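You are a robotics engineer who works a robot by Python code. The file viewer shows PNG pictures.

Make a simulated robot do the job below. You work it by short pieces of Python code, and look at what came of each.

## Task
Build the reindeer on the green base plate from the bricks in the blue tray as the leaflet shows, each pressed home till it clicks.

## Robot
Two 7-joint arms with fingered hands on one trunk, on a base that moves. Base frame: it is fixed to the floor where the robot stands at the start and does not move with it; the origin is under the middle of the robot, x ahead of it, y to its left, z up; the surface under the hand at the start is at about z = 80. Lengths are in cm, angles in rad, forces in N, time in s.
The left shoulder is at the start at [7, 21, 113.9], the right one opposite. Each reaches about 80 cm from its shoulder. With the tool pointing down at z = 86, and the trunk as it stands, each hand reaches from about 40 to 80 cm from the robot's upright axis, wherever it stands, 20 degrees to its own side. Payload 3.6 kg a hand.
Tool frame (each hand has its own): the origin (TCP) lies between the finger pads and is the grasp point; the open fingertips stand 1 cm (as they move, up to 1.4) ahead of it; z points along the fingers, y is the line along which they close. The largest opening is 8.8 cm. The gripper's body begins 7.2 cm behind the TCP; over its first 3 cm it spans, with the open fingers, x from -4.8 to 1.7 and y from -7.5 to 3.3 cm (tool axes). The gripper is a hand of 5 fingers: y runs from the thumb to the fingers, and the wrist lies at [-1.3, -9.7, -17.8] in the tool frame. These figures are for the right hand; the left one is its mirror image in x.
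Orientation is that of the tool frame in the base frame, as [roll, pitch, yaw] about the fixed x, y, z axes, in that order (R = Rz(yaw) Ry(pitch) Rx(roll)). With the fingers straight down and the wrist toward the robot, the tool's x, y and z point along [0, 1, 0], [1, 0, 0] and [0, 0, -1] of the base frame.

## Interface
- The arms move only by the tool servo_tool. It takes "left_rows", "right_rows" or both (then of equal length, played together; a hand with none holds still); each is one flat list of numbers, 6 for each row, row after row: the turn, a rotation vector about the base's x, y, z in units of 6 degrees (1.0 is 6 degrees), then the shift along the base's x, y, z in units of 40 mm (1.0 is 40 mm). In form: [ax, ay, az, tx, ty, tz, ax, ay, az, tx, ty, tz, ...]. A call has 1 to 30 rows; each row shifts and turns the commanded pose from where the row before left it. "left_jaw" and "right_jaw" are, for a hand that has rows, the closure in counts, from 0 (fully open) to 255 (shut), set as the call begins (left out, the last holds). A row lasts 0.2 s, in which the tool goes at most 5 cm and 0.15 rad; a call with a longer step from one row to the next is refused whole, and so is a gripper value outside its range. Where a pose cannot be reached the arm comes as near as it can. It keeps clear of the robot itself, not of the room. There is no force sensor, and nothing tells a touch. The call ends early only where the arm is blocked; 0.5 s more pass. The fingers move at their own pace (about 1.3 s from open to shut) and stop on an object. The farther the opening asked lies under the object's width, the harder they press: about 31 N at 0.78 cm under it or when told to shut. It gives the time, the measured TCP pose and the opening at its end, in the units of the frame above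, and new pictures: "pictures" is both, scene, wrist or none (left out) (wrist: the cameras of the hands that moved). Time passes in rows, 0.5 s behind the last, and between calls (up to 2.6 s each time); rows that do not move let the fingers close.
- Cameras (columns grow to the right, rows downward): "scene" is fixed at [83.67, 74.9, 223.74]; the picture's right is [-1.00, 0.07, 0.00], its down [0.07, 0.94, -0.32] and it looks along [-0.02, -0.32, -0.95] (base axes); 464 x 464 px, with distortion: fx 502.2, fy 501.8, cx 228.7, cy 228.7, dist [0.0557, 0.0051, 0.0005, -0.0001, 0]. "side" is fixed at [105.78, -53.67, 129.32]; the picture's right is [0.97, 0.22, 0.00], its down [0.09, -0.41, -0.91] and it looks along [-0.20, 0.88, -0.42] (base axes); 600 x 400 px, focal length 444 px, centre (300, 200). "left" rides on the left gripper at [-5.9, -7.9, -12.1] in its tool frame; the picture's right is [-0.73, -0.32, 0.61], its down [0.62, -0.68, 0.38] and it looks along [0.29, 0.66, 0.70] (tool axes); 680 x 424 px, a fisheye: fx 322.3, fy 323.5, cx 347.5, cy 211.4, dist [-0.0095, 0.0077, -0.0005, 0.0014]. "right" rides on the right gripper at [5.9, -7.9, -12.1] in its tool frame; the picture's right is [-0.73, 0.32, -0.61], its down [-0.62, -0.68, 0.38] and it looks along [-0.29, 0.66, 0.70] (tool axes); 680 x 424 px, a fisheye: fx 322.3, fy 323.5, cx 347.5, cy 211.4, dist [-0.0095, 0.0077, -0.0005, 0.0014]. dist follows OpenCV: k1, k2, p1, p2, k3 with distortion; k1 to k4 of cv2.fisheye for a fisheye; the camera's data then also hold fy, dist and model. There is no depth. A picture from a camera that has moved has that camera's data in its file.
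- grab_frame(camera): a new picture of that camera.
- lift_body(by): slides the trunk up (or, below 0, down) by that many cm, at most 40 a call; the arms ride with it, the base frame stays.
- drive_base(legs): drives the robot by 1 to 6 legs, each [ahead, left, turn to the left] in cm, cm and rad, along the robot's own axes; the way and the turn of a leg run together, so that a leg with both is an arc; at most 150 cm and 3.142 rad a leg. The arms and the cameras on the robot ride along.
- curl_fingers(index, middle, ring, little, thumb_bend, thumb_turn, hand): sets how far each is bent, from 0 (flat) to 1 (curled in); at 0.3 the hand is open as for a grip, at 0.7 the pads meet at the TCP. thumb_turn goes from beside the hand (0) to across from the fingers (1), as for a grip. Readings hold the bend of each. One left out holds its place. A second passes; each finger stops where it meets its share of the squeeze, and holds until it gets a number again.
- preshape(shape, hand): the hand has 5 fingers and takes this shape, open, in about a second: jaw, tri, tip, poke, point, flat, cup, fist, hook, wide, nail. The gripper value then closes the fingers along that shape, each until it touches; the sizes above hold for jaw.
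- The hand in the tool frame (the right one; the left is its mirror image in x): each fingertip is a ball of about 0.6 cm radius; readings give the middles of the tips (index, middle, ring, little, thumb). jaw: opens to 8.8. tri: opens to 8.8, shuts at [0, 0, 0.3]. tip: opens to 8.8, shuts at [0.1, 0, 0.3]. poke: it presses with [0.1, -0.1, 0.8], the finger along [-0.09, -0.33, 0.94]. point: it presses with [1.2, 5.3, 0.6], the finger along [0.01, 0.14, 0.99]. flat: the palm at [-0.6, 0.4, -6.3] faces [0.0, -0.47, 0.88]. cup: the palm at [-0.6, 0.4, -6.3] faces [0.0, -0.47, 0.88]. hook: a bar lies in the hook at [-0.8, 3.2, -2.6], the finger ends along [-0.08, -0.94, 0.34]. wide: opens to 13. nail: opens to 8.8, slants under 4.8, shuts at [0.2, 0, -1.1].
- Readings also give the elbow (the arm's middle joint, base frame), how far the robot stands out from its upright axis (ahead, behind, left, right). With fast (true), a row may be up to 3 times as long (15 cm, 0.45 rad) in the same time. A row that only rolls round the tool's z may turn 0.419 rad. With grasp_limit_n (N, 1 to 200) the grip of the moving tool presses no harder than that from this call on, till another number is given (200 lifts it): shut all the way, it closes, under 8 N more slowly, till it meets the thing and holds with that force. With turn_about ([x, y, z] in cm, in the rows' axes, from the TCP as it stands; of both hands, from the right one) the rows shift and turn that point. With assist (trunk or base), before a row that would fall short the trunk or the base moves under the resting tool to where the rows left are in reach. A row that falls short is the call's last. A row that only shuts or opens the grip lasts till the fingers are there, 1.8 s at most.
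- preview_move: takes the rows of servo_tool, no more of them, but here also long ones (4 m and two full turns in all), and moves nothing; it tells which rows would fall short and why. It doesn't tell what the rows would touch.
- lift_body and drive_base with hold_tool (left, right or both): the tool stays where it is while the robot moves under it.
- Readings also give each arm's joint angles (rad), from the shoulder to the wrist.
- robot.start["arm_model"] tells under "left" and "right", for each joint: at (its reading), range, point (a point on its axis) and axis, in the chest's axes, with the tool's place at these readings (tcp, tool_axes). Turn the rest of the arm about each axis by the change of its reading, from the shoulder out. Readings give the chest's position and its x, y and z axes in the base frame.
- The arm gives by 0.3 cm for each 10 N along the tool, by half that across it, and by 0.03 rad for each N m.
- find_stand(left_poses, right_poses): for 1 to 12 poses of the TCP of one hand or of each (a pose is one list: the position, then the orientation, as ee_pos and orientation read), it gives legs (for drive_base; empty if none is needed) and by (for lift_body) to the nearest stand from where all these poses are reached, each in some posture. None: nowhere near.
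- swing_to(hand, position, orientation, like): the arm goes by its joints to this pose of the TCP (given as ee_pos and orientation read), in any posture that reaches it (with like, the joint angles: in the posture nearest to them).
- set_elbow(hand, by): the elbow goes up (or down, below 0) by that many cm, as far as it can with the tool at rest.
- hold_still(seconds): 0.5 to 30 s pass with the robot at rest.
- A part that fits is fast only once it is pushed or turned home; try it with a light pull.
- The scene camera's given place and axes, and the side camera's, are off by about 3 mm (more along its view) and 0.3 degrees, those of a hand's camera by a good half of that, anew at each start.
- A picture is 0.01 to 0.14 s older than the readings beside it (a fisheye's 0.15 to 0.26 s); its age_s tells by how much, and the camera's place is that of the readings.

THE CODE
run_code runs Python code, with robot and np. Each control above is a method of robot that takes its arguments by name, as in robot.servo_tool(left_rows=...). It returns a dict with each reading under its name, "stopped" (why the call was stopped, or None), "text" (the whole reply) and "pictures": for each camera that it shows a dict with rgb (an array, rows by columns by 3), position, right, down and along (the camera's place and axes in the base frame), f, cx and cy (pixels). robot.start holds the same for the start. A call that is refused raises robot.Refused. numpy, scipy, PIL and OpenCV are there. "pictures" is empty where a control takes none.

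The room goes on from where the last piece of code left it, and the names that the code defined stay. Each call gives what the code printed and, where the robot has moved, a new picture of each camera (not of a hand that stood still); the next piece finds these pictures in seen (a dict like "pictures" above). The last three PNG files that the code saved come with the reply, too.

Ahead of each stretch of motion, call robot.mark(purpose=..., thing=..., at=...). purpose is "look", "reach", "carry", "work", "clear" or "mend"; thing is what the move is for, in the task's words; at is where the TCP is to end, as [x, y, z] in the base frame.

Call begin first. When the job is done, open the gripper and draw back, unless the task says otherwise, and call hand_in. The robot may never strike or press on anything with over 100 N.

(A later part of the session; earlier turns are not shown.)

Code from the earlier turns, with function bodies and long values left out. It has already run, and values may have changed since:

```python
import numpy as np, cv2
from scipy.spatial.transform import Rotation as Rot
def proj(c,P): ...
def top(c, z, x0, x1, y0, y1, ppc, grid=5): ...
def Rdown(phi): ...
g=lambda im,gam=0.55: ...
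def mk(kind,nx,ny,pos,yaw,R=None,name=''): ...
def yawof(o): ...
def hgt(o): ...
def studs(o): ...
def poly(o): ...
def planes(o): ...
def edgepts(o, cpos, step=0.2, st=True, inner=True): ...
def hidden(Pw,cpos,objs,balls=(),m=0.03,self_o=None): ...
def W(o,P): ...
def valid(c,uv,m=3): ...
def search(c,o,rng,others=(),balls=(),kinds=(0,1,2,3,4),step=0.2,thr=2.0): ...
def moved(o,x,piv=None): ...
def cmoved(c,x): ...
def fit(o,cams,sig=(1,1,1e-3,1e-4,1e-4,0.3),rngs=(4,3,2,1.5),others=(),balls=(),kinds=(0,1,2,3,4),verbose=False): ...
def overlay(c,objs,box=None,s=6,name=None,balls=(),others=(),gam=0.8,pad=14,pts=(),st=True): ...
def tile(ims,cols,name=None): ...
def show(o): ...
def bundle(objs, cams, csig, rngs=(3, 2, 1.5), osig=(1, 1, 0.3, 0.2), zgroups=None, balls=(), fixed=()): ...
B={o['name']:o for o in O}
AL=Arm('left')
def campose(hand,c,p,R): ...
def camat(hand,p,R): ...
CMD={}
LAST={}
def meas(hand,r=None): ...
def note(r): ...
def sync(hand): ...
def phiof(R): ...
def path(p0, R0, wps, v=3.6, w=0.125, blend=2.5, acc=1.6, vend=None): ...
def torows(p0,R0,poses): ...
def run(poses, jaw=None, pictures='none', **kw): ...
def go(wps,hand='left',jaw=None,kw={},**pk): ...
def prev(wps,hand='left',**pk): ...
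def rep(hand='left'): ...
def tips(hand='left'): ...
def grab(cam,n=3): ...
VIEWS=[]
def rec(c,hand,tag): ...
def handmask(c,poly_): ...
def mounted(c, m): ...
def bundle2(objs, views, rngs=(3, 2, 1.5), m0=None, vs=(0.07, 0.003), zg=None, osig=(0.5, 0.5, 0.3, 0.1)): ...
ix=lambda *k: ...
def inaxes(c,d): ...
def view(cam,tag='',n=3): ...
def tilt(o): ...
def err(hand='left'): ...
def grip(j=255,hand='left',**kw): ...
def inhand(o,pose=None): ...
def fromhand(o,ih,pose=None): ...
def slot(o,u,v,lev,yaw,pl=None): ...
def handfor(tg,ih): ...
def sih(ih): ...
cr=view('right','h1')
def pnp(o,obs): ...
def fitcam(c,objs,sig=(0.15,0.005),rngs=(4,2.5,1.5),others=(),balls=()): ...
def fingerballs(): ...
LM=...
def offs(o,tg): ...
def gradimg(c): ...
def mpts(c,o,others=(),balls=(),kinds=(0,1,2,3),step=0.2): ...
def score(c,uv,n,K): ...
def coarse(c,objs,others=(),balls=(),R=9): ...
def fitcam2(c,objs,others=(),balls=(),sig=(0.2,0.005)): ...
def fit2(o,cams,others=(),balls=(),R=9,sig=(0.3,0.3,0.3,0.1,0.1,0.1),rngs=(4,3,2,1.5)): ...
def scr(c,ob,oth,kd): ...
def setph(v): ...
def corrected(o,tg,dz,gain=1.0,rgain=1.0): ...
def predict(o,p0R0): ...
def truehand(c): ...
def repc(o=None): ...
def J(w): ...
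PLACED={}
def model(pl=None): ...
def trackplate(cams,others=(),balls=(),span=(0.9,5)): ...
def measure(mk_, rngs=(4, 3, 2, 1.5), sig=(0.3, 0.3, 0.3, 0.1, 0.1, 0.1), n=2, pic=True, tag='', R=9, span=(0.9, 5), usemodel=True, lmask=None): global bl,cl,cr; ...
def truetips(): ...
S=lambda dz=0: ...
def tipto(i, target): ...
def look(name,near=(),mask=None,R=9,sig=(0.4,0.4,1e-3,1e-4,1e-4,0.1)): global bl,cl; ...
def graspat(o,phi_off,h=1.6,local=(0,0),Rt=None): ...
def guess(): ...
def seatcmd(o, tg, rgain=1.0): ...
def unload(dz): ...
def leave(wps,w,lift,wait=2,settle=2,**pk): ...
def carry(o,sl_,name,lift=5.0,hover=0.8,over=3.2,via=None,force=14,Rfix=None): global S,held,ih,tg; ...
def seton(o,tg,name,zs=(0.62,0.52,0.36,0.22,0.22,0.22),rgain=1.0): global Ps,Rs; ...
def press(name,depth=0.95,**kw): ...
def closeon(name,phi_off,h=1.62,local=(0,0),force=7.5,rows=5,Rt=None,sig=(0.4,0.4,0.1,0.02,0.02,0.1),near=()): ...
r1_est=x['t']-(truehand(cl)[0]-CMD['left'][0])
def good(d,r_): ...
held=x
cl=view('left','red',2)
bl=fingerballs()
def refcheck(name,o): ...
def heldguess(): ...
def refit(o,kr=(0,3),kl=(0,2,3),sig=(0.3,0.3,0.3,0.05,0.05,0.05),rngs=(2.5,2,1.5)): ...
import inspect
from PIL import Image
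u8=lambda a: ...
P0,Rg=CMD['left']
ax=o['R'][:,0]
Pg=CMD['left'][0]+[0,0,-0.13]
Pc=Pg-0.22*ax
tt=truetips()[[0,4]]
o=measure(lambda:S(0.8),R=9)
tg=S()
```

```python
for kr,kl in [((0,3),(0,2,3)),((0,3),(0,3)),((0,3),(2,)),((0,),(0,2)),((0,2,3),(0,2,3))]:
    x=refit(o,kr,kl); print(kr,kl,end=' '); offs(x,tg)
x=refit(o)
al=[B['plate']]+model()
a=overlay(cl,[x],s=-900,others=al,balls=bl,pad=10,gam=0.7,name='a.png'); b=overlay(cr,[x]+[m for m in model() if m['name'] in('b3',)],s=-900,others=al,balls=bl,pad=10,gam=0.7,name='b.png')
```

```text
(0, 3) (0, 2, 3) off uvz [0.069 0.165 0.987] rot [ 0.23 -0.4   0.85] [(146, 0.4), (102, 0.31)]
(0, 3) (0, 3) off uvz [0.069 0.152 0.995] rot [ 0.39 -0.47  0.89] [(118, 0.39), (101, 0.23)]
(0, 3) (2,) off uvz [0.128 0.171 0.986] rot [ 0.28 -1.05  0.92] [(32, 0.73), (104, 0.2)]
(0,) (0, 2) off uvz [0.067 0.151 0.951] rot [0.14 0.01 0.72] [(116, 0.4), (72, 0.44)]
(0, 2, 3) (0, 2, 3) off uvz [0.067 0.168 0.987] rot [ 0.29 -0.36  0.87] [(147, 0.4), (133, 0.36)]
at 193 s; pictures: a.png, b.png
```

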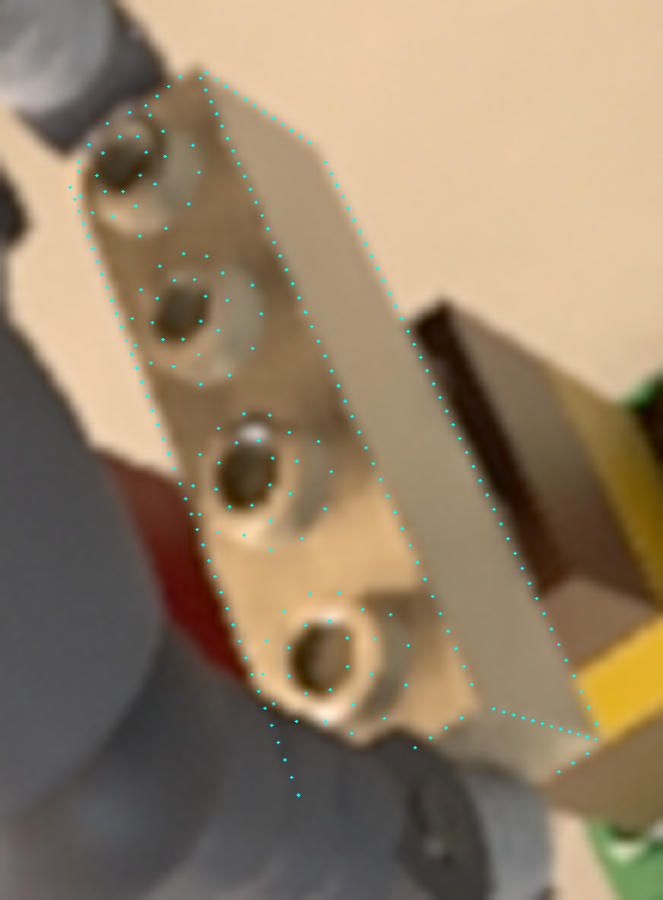

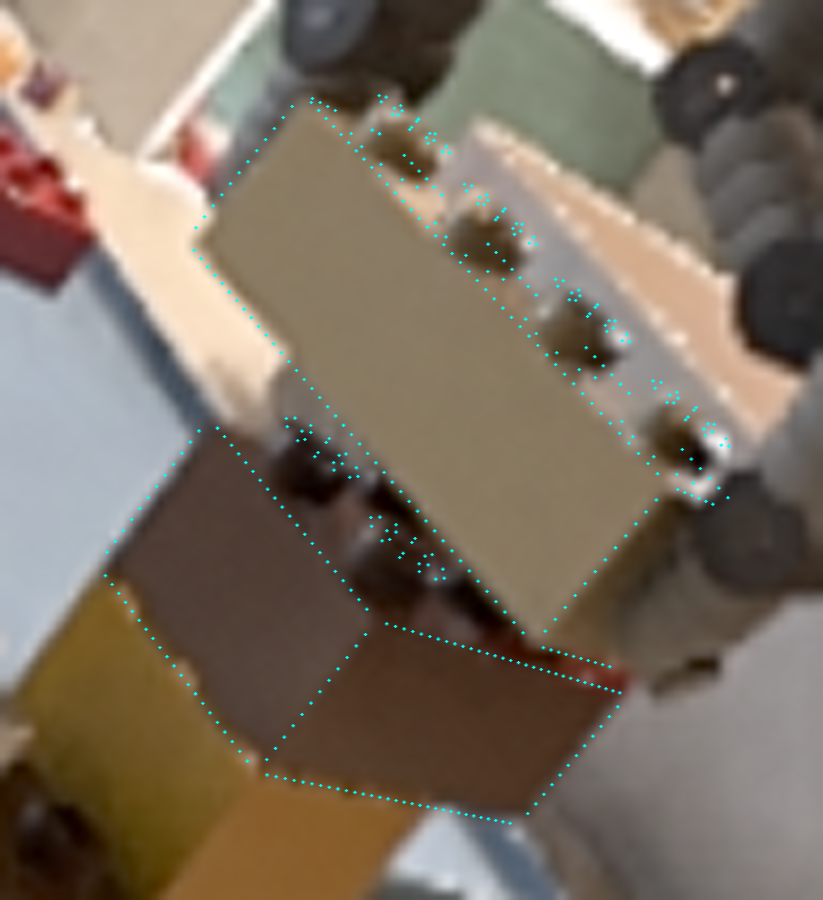

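```python
o=x
tgc=moved(tg,np.r_[B['plate']['R']@np.array([0.015,-0.005,0]),0,0,0])
seton(o,tgc,'tan 1x4 brick',zs=(0.85,0.7,0.6,0.6,0.6,0.6))
o=measure(lambda:S(0.55),R=4); tg=S(); o=refit(o); d,r_=offs(o,tg); repc(o)
refcheck('b3',o)
```

```text
t 194.7 left pos [62.84  2.9  91.93] phi -72.8 err [ 0.05 -0.11  0.06] [ 0.02 -0.15 -0.  ] w 5.99 q [1.56, 1.0, -1.71, 1.65, 1.71, -0.79, -0.26] chest [2.65, 6.59, 114.75]
plate [60.39  2.15 79.73] 16.75 moved [0.14 0.05] 0.05
cams [-0.108  0.027 -0.031 -0.001 -0.003  0.003] (889, 0.32) 0.69 [ 0.005  0.044 -0.106  0.001 -0.001 -0.001] (1143, 0.25) 0.6
off uvz [0.127 0.028 0.517] rot [ 0.32 -0.28 -0.25] [(146, 0.41), (98, 0.26)]
hand by camera - cmd [ 0.1  -0.09 -0.07] [-0.19 -0.3   0.12] in hand t=[-0.093, -0.025, 1.309] rpy=[0.43, 0.76, -0.87]
ref b3 off uvz [ 0.016 -0.002  0.021] rot [0.02 0.03 0.25] [(56, 0.21), (88, 0.25)]
at 195 s; pictures: scene, left, side, a.png
```

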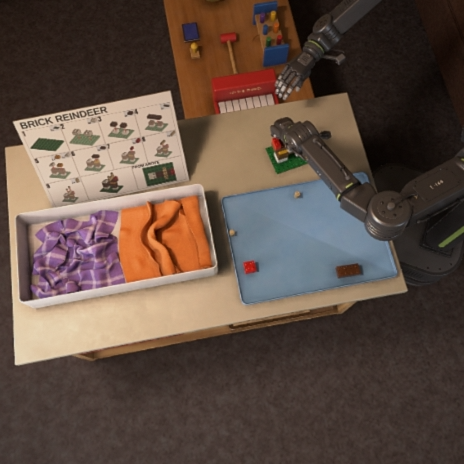

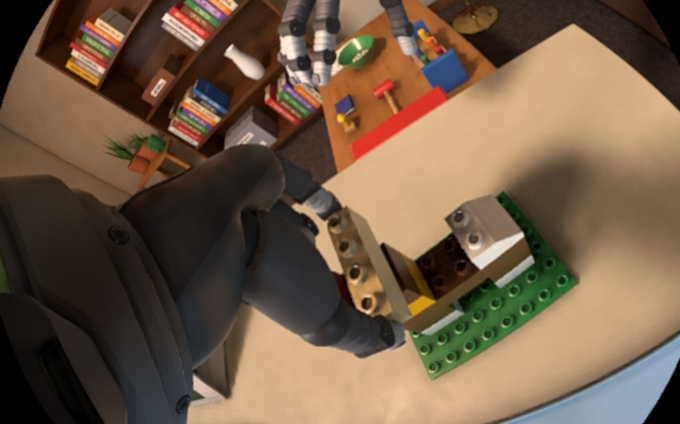

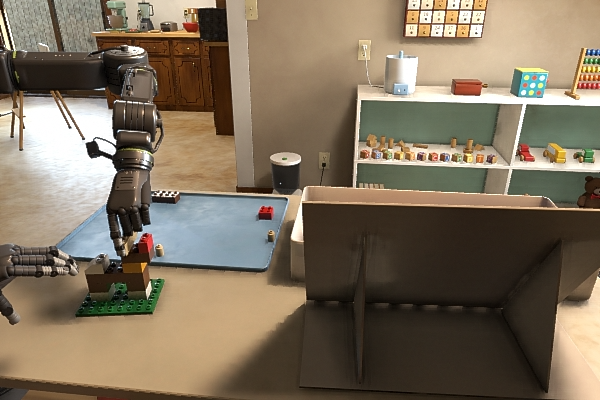

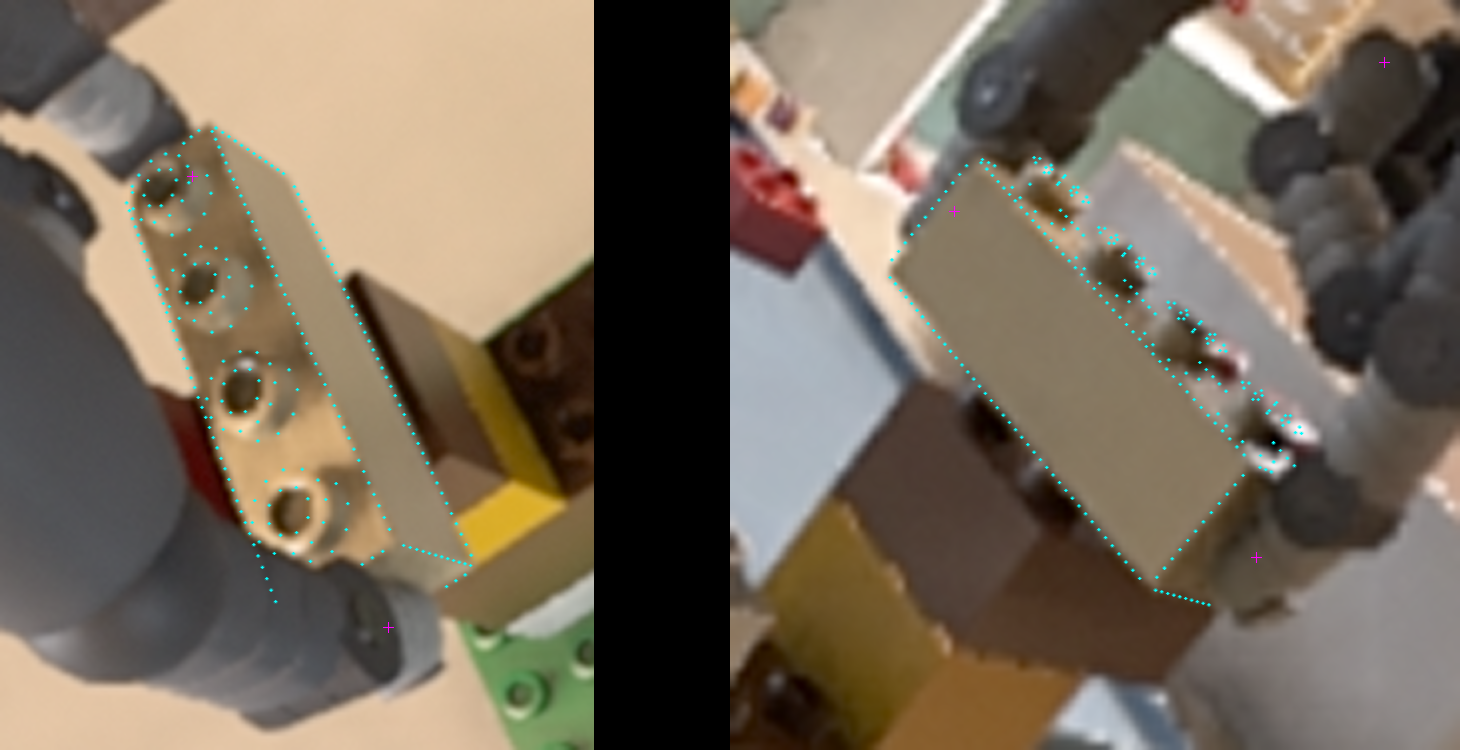

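```python
tgc=moved(tg,np.r_[B['plate']['R']@np.array([0.015,-0.002,0]),0,0,0])
seton(o,tgc,'tan 1x4 brick',zs=(0.6,0.52,0.4,0.3,0.3,0.3),rgain=0.0)
o=measure(lambda:S(0.35),R=3); tg=S(); o=refit(o); d,r_=offs(o,tg); repc(o)
refcheck('b3',o)
```

```text
t 196.0 left pos [62.53  2.77 91.74] phi -72.8 err [-0.16 -0.18  0.16] [-0.04 -0.17 -0.  ] w 5.98 q [1.56, 1.0, -1.71, 1.66, 1.7, -0.78, -0.25] chest [2.64, 6.59, 114.75]
plate [60.37  2.1  79.73] 16.64 moved [-0.02 -0.05] -0.11
cams [-0.101  0.045 -0.053 -0.004 -0.002  0.004] (879, 0.28) 0.69 [ 0.031  0.048 -0.1    0.001 -0.    -0.   ] (1145, 0.23) 0.59
off uvz [0.019 0.009 0.335] rot [-0.06 -0.73 -0.18] [(139, 0.26), (99, 0.21)]
hand by camera - cmd [ 0.04 -0.11  0.05] [-0.23 -0.31  0.18] in hand t=[-0.06, 0.005, 1.326] rpy=[0.88, 0.42, -0.97]
ref b3 off uvz [0.015 0.008 0.013] rot [ 0.01 -0.09  0.17] [(56, 0.23), (86, 0.23)]
at 196 s; pictures: scene, side, a.png
```

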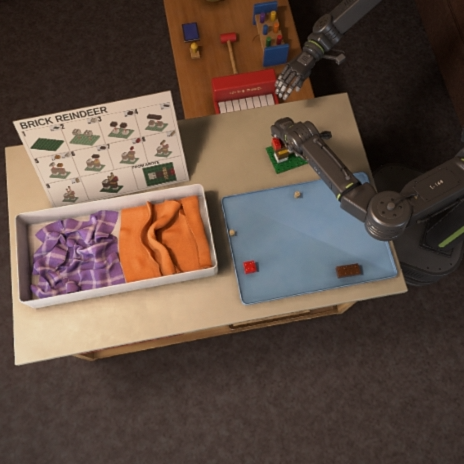

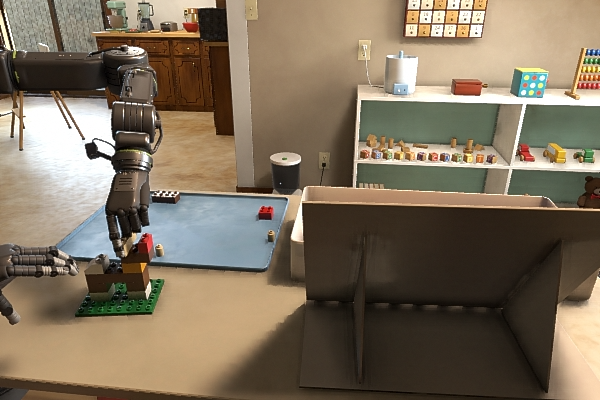

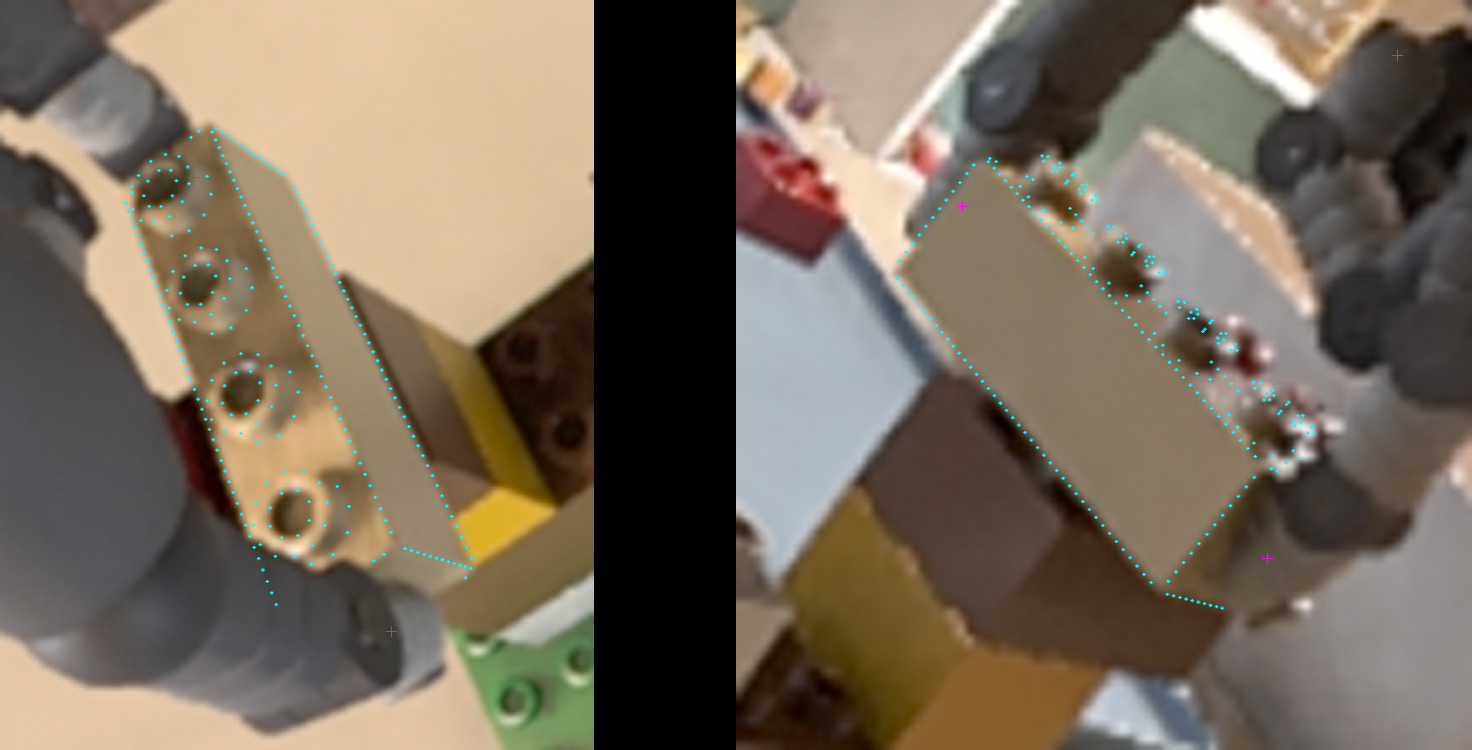

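```python
press('tan 1x4 brick',0.6)
o=measure(lambda:S(0.02),R=4); tg=S(); o=refit(o); d,r_=offs(o,tg); repc(o)
refcheck('b3',o)
```

```text
t 197.1 left pos [62.54  2.66 91.23] phi -72.6 err [-0.15 -0.29  0.55] [-0.09 -0.37  0.11] w 5.97 q [1.54, 1.0, -1.71, 1.65, 1.7, -0.77, -0.26] chest [2.4, 6.66, 114.77]
[[-0.05, 3.39, 0.3], [0.66, -0.2, -4.94], [2.15, -0.39, -5.48], [3.13, -0.46, -5.89], [0.17, -3.59, 0.28]]
plate [60.13  2.05 79.73] 16.64 moved [-0.24 -0.05] -0.0
cams [-0.239  0.025 -0.128 -0.003 -0.002  0.002] (879, 0.32) 0.68 [-0.057 -0.048 -0.029  0.001 -0.002 -0.   ] (1138, 0.24) 0.6
off uvz [ 0.02   0.002 -0.009] rot [-0.06  0.16 -0.12] [(144, 0.31), (100, 0.15)]
hand by camera - cmd [-0.22 -0.19  0.47] [-0.33 -0.45  0.22] in hand t=[-0.031, -0.004, 1.185] rpy=[-0.11, 0.56, -0.95]
ref b3 off uvz [ 0.021 -0.002  0.007] rot [ 0.02 -0.08  0.08] [(55, 0.21), (75, 0.22)]
at 197 s; pictures: scene, left, side, a.png
```

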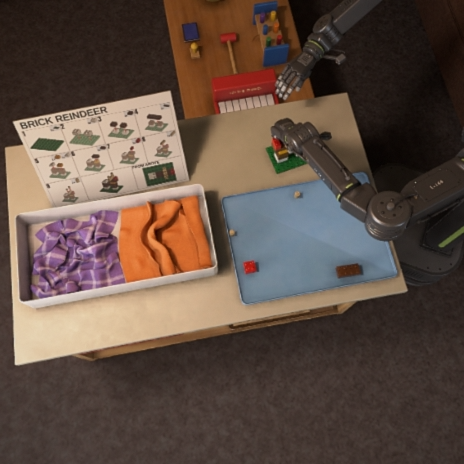

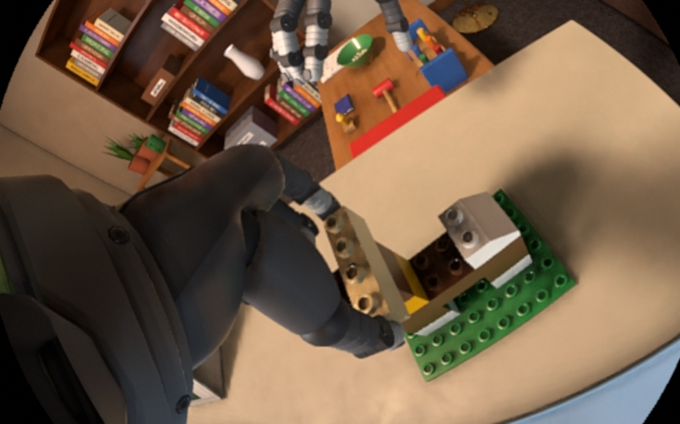

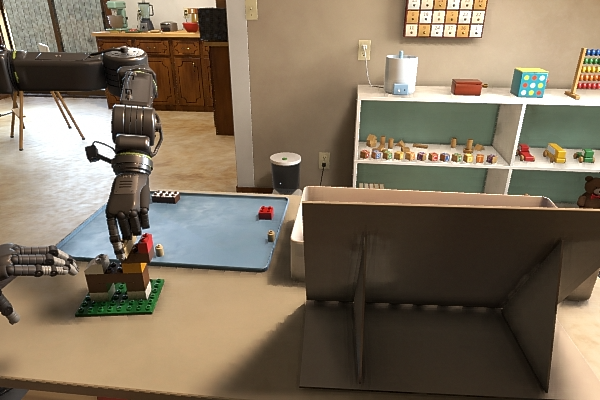

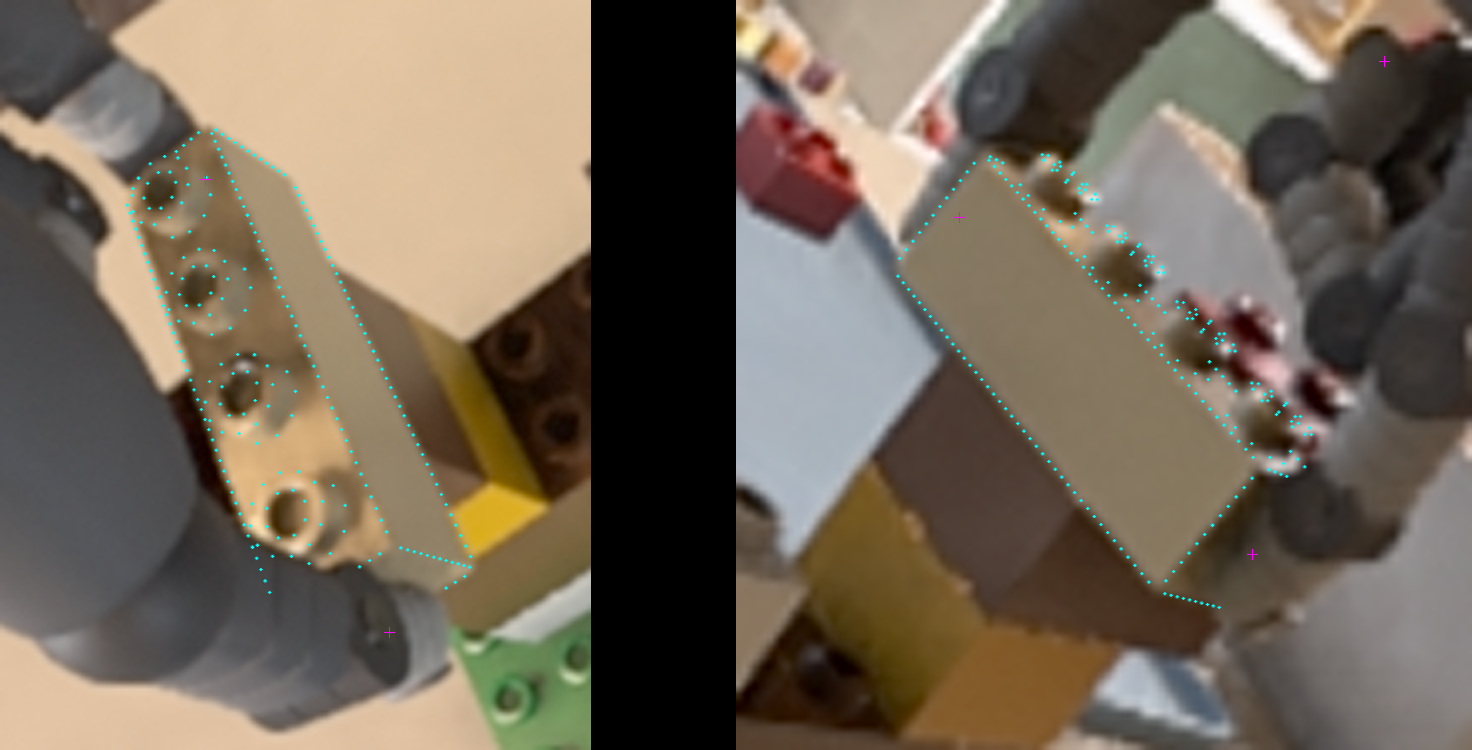

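```python
PLACED['tan']=(held,2.4,0,5,-90)
print(B['r1']); print(B['r2']); print(r1_est)
import types
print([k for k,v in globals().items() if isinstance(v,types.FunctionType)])
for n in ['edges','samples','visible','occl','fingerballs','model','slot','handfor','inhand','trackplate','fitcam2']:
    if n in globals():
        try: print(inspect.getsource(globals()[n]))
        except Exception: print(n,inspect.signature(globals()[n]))
print(cr['position'])
```

```text
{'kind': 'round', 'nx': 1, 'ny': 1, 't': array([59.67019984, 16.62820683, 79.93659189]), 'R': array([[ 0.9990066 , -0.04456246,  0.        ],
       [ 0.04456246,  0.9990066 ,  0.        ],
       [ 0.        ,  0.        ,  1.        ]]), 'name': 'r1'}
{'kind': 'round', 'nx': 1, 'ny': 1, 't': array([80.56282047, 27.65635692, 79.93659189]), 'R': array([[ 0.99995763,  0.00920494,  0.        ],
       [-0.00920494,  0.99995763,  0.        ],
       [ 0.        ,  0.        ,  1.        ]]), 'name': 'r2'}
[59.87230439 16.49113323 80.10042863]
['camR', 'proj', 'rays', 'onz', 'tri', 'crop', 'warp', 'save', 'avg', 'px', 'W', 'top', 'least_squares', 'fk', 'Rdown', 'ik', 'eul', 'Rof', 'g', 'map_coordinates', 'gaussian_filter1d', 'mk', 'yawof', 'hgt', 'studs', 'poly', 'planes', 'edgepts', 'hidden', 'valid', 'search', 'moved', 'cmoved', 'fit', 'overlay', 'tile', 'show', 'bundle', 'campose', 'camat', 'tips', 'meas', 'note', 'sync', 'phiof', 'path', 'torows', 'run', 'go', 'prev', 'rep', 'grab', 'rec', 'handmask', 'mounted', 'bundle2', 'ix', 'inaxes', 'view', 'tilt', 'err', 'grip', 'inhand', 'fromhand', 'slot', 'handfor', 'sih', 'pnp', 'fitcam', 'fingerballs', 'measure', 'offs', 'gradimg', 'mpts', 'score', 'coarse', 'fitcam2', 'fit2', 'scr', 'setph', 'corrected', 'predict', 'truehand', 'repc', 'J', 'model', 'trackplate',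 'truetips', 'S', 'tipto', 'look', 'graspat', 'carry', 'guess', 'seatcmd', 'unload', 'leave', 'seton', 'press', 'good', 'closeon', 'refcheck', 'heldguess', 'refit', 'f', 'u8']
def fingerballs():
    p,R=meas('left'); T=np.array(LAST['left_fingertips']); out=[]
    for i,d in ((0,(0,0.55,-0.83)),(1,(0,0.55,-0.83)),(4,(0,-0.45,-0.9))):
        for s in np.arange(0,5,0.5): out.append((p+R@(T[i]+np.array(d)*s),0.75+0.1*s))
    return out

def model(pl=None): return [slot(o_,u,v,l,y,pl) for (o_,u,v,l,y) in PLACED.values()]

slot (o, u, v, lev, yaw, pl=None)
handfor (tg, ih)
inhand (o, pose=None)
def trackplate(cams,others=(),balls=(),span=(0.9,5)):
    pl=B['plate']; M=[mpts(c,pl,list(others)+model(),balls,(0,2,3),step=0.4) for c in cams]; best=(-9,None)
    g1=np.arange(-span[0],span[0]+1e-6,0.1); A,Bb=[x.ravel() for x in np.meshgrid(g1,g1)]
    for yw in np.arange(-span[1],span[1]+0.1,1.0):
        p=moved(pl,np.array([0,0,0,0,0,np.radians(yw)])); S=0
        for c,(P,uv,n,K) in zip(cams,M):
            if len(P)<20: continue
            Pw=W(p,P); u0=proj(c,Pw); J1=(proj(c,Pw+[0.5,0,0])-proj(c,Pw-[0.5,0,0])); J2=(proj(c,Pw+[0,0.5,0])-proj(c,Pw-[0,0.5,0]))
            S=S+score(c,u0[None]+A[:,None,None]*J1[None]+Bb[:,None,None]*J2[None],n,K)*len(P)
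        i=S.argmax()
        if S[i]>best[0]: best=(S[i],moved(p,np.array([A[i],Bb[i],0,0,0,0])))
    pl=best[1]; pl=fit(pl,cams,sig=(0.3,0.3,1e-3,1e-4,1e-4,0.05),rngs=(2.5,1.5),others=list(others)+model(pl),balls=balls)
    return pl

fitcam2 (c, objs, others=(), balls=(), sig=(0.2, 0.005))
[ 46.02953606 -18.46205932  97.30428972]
at 197 s; pictures: none, as the robot has not moved
```

```python
def bestviews(ob,n=6):
    L=[]
    for i,c in enumerate(VIEWS):
        if c['hand']!='left': continue
        P=ob['t']+[0,0,1]; uv=proj(c,P[None])[0]
        dv=P-np.asarray(c['position'])
        if dv@np.asarray(c['along'])<=0: continue
        if not(30<uv[0]<650 and 20<uv[1]<400): continue
        L.append((np.linalg.norm(dv),i,uv))
    L.sort(key=lambda a:a[0]); return L
print(LM.shape,LM.dtype,LM.mean())
for nm,fn in (('r1','a.png'),('r2','b.png')):
    L=[a for a in bestviews(B[nm]) if LM[int(a[2][1]),int(a[2][0])]==LM[100,500]]
    ims=[]; last=None
    for d_,i,uv in L:
        p=np.asarray(VIEWS[i]['position'])
        if last is not None and min(np.linalg.norm(p-q) for q in last)<1.0: continue
        last=(last or [])+[p]
        print(nm,i,VIEWS[i]['tag'],round(d_,1),uv.round(),p.round(1))
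        ims.append(overlay(VIEWS[i],[B[nm]],s=-420,pad=16,gam=0.8))
        if len(ims)==6: break
    tile(ims,3,fn)
```

```text
(424, 680) bool 0.25254578246392895
r1 88 b3 13.8 [589. 223.] [61.  21.3 93.8]
r1 87 b3 15.4 [590. 248.] [61.1 20.9 95.7]
r1 54 bA 34.5 [278.  92.] [34.6 36.4 93.9]
r1 53 bA 35.3 [290. 104.] [34.6 36.4 95.9]
r1 117 tan 41.0 [259.  85.] [30.8 42.7 93.9]
r1 0 drive 41.2 [494. 278.] [ 47.4  19.6 120.1]
r2 4 wBgrip 18.0 [302. 333.] [68.9 22.3 93.6]
r2 97 red 19.0 [565.  73.] [69.3 35.3 94.2]
r2 3 wBpre 19.1 [311. 334.] [68.6 22.1 94.7]
r2 98 red 20.2 [549.  68.] [68.  35.1 94.9]
r2 95 red 20.6 [572. 107.] [69.9 35.3 96.8]
r2 2 wBhover 24.7 [333. 364.] [67.3 19.  99.9]
at 197 s; pictures: a.png, b.png
```

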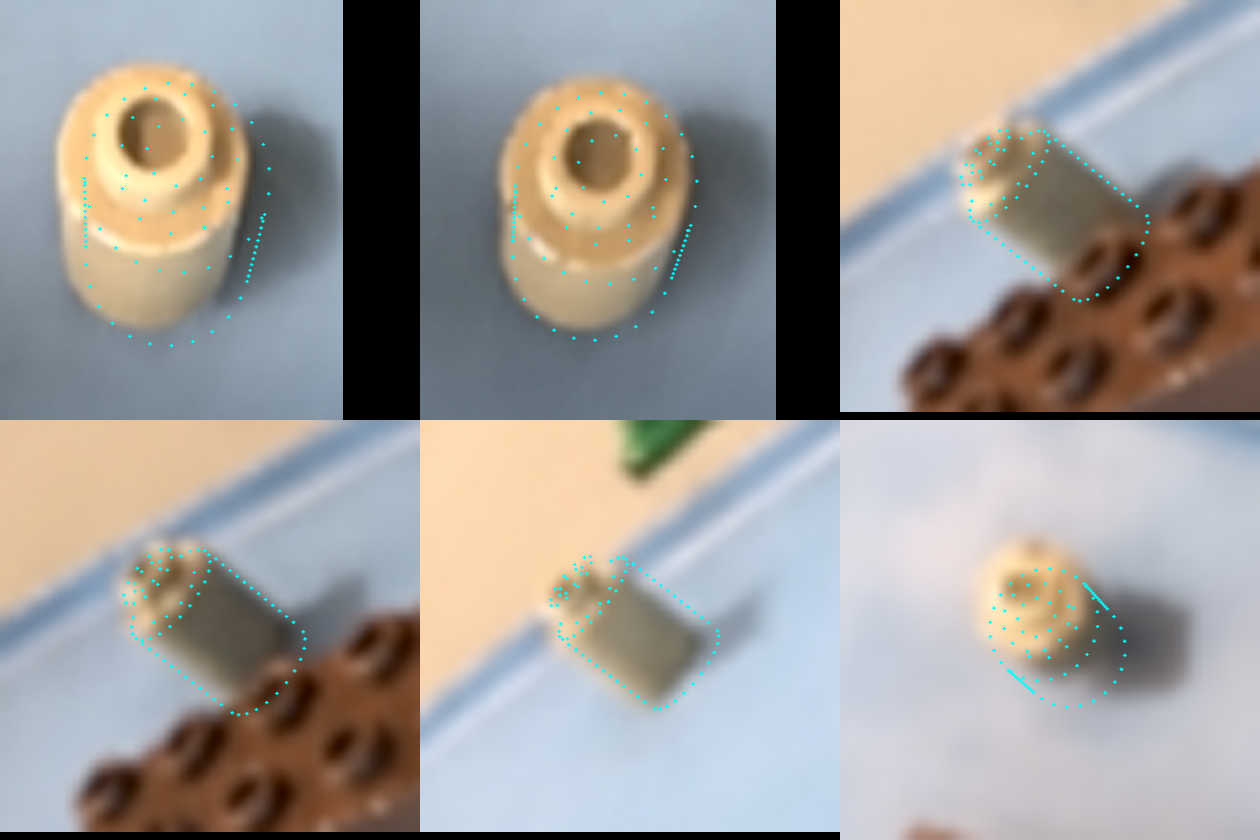

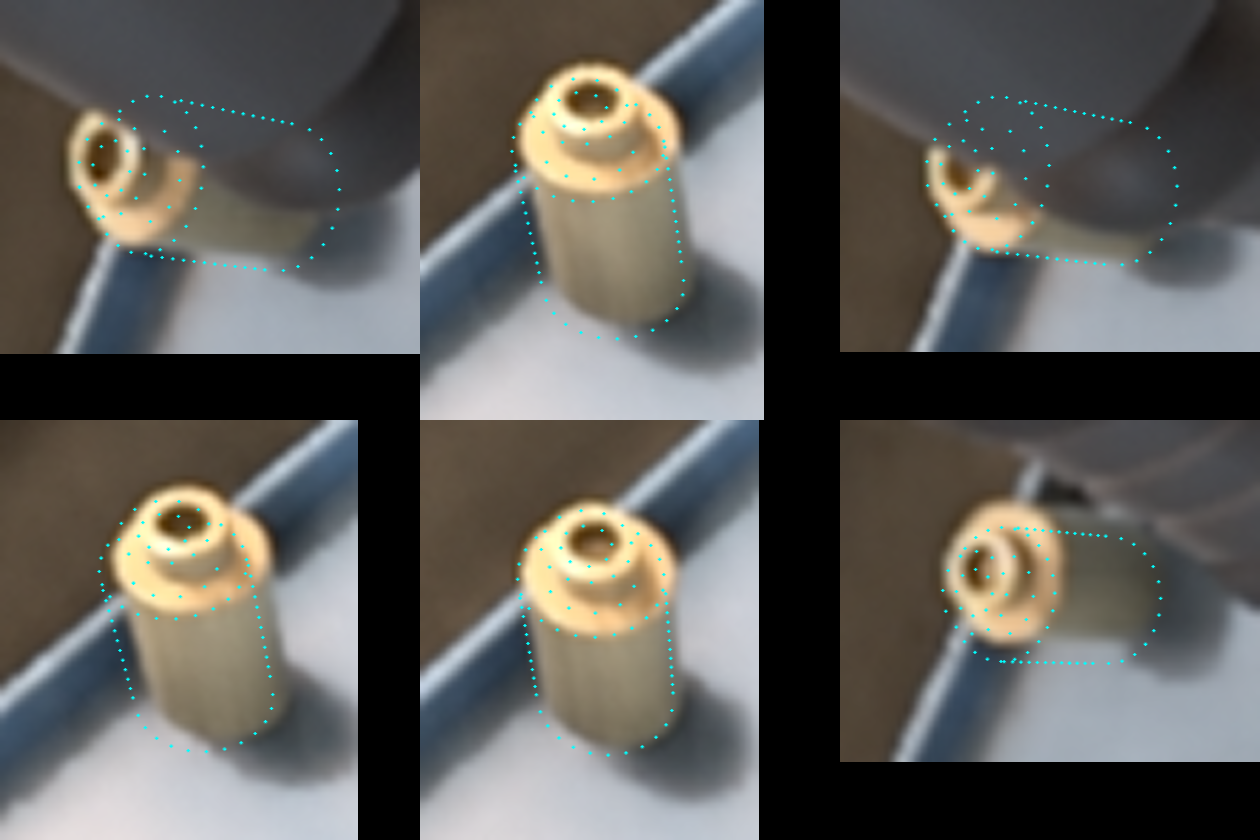

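```python
ims=[]
for nm,idx in (('r1',(88,87)),('r2',(97,98,95))):
    for i in idx:
        c=dict(VIEWS[i]); c['mask']=LM
        x=fit2(B[nm],[c],(),(),9,(0.4,0.4,0.1,1e-4,1e-4,1e-4))
        cp=c['pose']; th=truehand(c)
        print(nm,i,show(x),'true-meas hand',(th[0]-cp[0]).round(2))
        ims.append(overlay(c,[x],s=-480,pad=10,gam=0.8))
tile(ims,3,'a.png')
c=VIEWS[97]
Image.fromarray(u8(top(c,80.95,76,86,22,33,70,grid=1))).save('b.png')
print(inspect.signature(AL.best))
```

```text
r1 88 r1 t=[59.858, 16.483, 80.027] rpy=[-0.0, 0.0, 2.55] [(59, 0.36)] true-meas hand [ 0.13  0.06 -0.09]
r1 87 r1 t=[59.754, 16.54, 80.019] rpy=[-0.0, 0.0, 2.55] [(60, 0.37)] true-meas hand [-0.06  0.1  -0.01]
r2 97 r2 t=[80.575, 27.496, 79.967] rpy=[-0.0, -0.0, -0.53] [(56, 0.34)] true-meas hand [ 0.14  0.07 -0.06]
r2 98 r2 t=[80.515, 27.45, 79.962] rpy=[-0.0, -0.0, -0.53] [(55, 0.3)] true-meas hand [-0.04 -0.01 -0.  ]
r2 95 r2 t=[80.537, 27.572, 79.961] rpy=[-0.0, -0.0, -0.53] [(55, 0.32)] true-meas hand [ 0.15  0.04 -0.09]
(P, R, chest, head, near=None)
at 197 s; pictures: a.png, b.png
```

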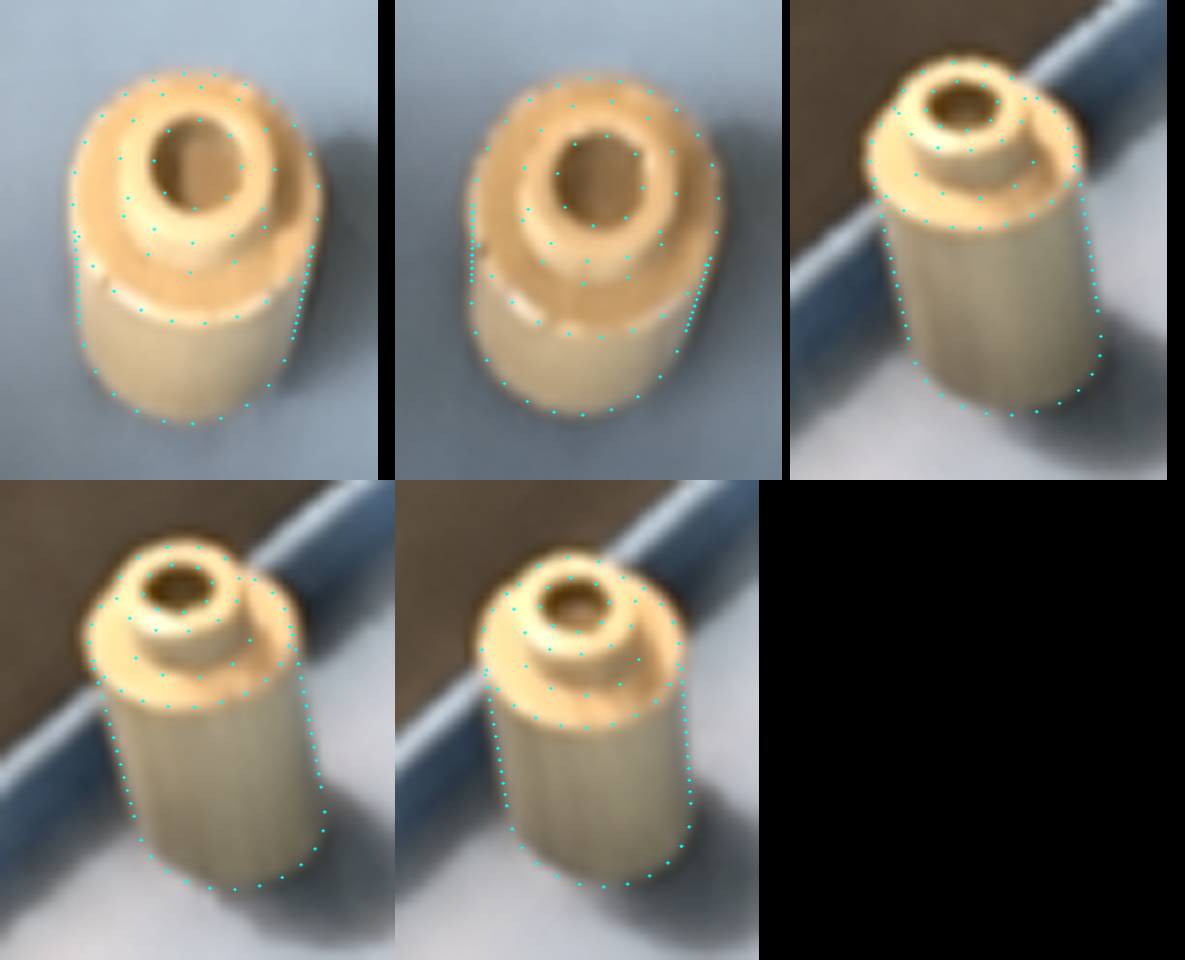

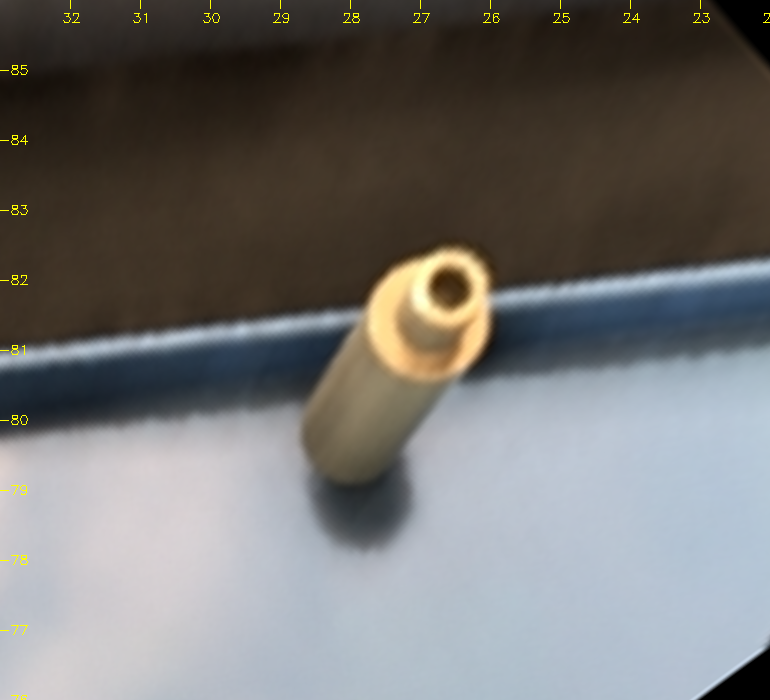

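```python
B['r1']['t']=np.array([59.8,16.51,80.02]); B['r2']['t']=np.array([80.54,27.5,79.96])
robot.mark(purpose='clear',thing='tan 1x4 brick',at=(CMD['left'][0]+[0,0,4.3]).tolist())
unload(0.55); rep()
Ph=B['r1']['t']+[0.1,0.15,4.3]; Rh=Rdown(-40)
P,R=CMD['left']
robot.mark(purpose='reach',thing='tan round 1x1 brick',at=Ph.tolist())
via=np.array([60.8,10.5,P[2]+3.2])
leave([(via,Rdown(-55)),(Ph+[0,-0.5,3],Rh),(Ph,Rh)],7.9,3.7,wait=2,settle=3,blend=2.0)
B['r1']['R']=Rot.from_euler('z',-40,degrees=True).as_matrix()
o=look('r1',sig=(0.4,0.4,1e-3,1e-4,1e-4,1e-4)); print(sih(inhand(o,truehand(cl))))
```

```text
t 197.8 left pos [62.71  2.9  91.29] phi -72.8 err [ 0.02 -0.05  0.06] [-0.04 -0.17 -0.  ] w 6.01 q [1.54, 1.0, -1.71, 1.65, 1.7, -0.78, -0.26] chest [2.52, 6.6, 114.81]
t 201.9 left pos [59.89 16.36 84.22] phi -40.0 err [-0.01 -0.3  -0.1 ] [ 0.11 -0.14  0.02] w 7.95 q [1.4, 1.38, -1.8, 1.98, 1.0, -0.65, 0.61] chest [2.53, 6.65, 114.82]
[[-0.02, 4.48, 0.27], [0.75, -0.36, -4.02], [2.12, -0.61, -4.72], [2.98, -0.73, -5.11], [0.02, -4.65, 0.25]]
r1 t=[59.999, 16.532, 80.02] rpy=[-0.0, 0.0, -40.0] [(58, 0.41)] was [59.8  16.51 80.02] -40.0
in hand t=[0.036, -0.147, 4.29] rpy=[-0.15, 0.04, -0.02]
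at 202 s; pictures: scene, left, side, a.png
```

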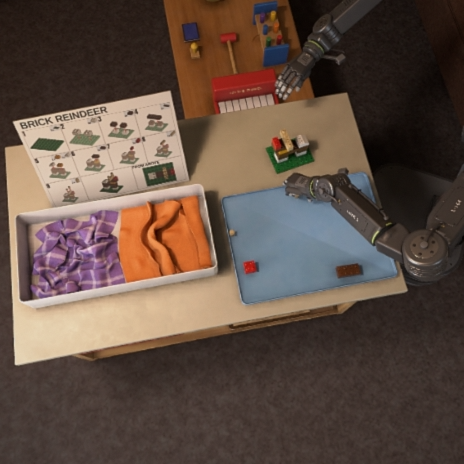

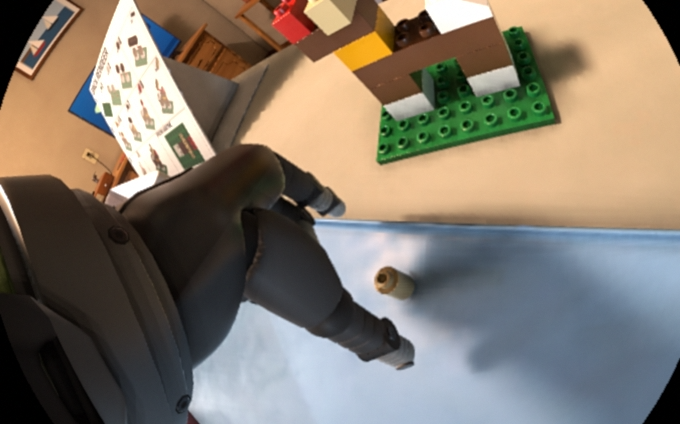

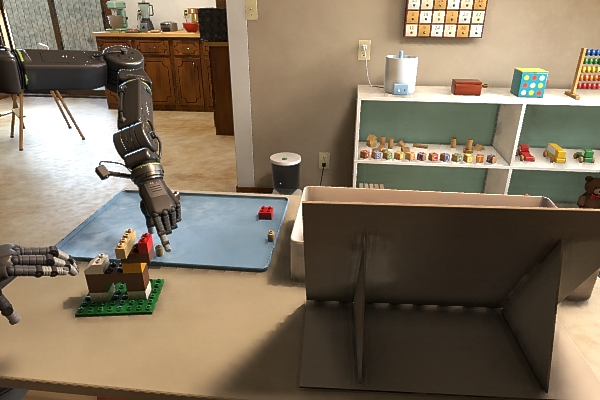

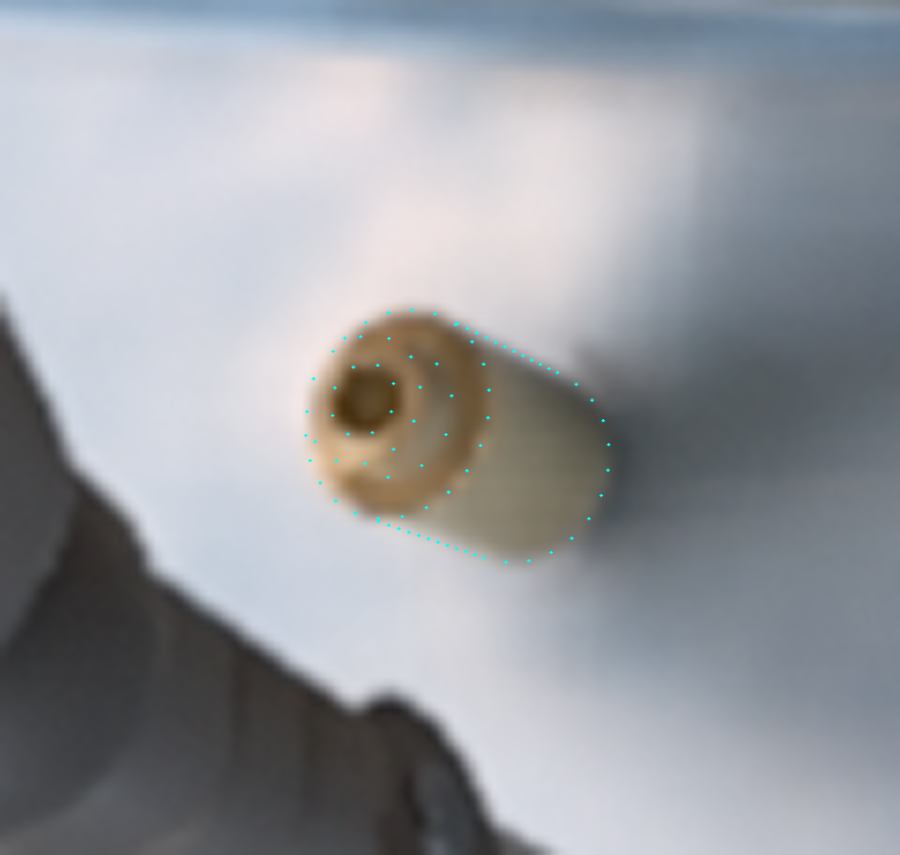

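```python
B['r1']=o
Pg,Rg=graspat(B['r1'],0,1.7,(0.05,0)); print(Pg)
P0=CMD['left'][0]
robot.mark(purpose='reach',thing='tan round 1x1 brick',at=Pg.tolist())
dz=P0[2]-Pg[2]
run({'left':[(Pg+[0,0,dz*k],Rg) for k in (0.92,0.8,0.65,0.47,0.28,0.12,0,0,0)]},{'left':J(3.1)}); rep(); print(LAST['left_fingertips'],LAST['left_width'])
o=look('r1',sig=(0.4,0.4,0.08,1e-4,1e-4,1e-4)); print(sih(inhand(o,truehand(cl))))
tt=truetips()[[0,4]]; print('tips in brick frame',((tt-o['t'])@o['R']).round(2))
```

```text
[59.85753637 16.75665649 81.72983495]
t 203.9 left pos [59.88 16.58 81.73] phi -40.0 err [ 0.02 -0.18  0.  ] [ 0.11 -0.14  0.02] w 2.9 q [1.38, 1.35, -1.86, 1.94, 0.92, -0.57, 0.67] chest [2.52, 6.59, 114.88]
[[-0.02, 2.2, 0.4], [0.75, -0.36, -4.02], [2.12, -0.61, -4.72], [3.11, -0.76, -5.2], [-0.03, -2.23, 0.21]] 2.9
r1 t=[60.022, 16.429, 80.0] rpy=[0.0, 0.0, -40.0] [(52, 0.53)] was [60.   16.53 80.02] -40.0
in hand t=[-0.116, 0.059, 1.644] rpy=[-0.07, -0.02, 0.0]
tips in brick frame [[ 2.14  0.09  1.24]
 [-2.29  0.08  1.44]]
at 204 s; pictures: scene, left, side, a.png
```

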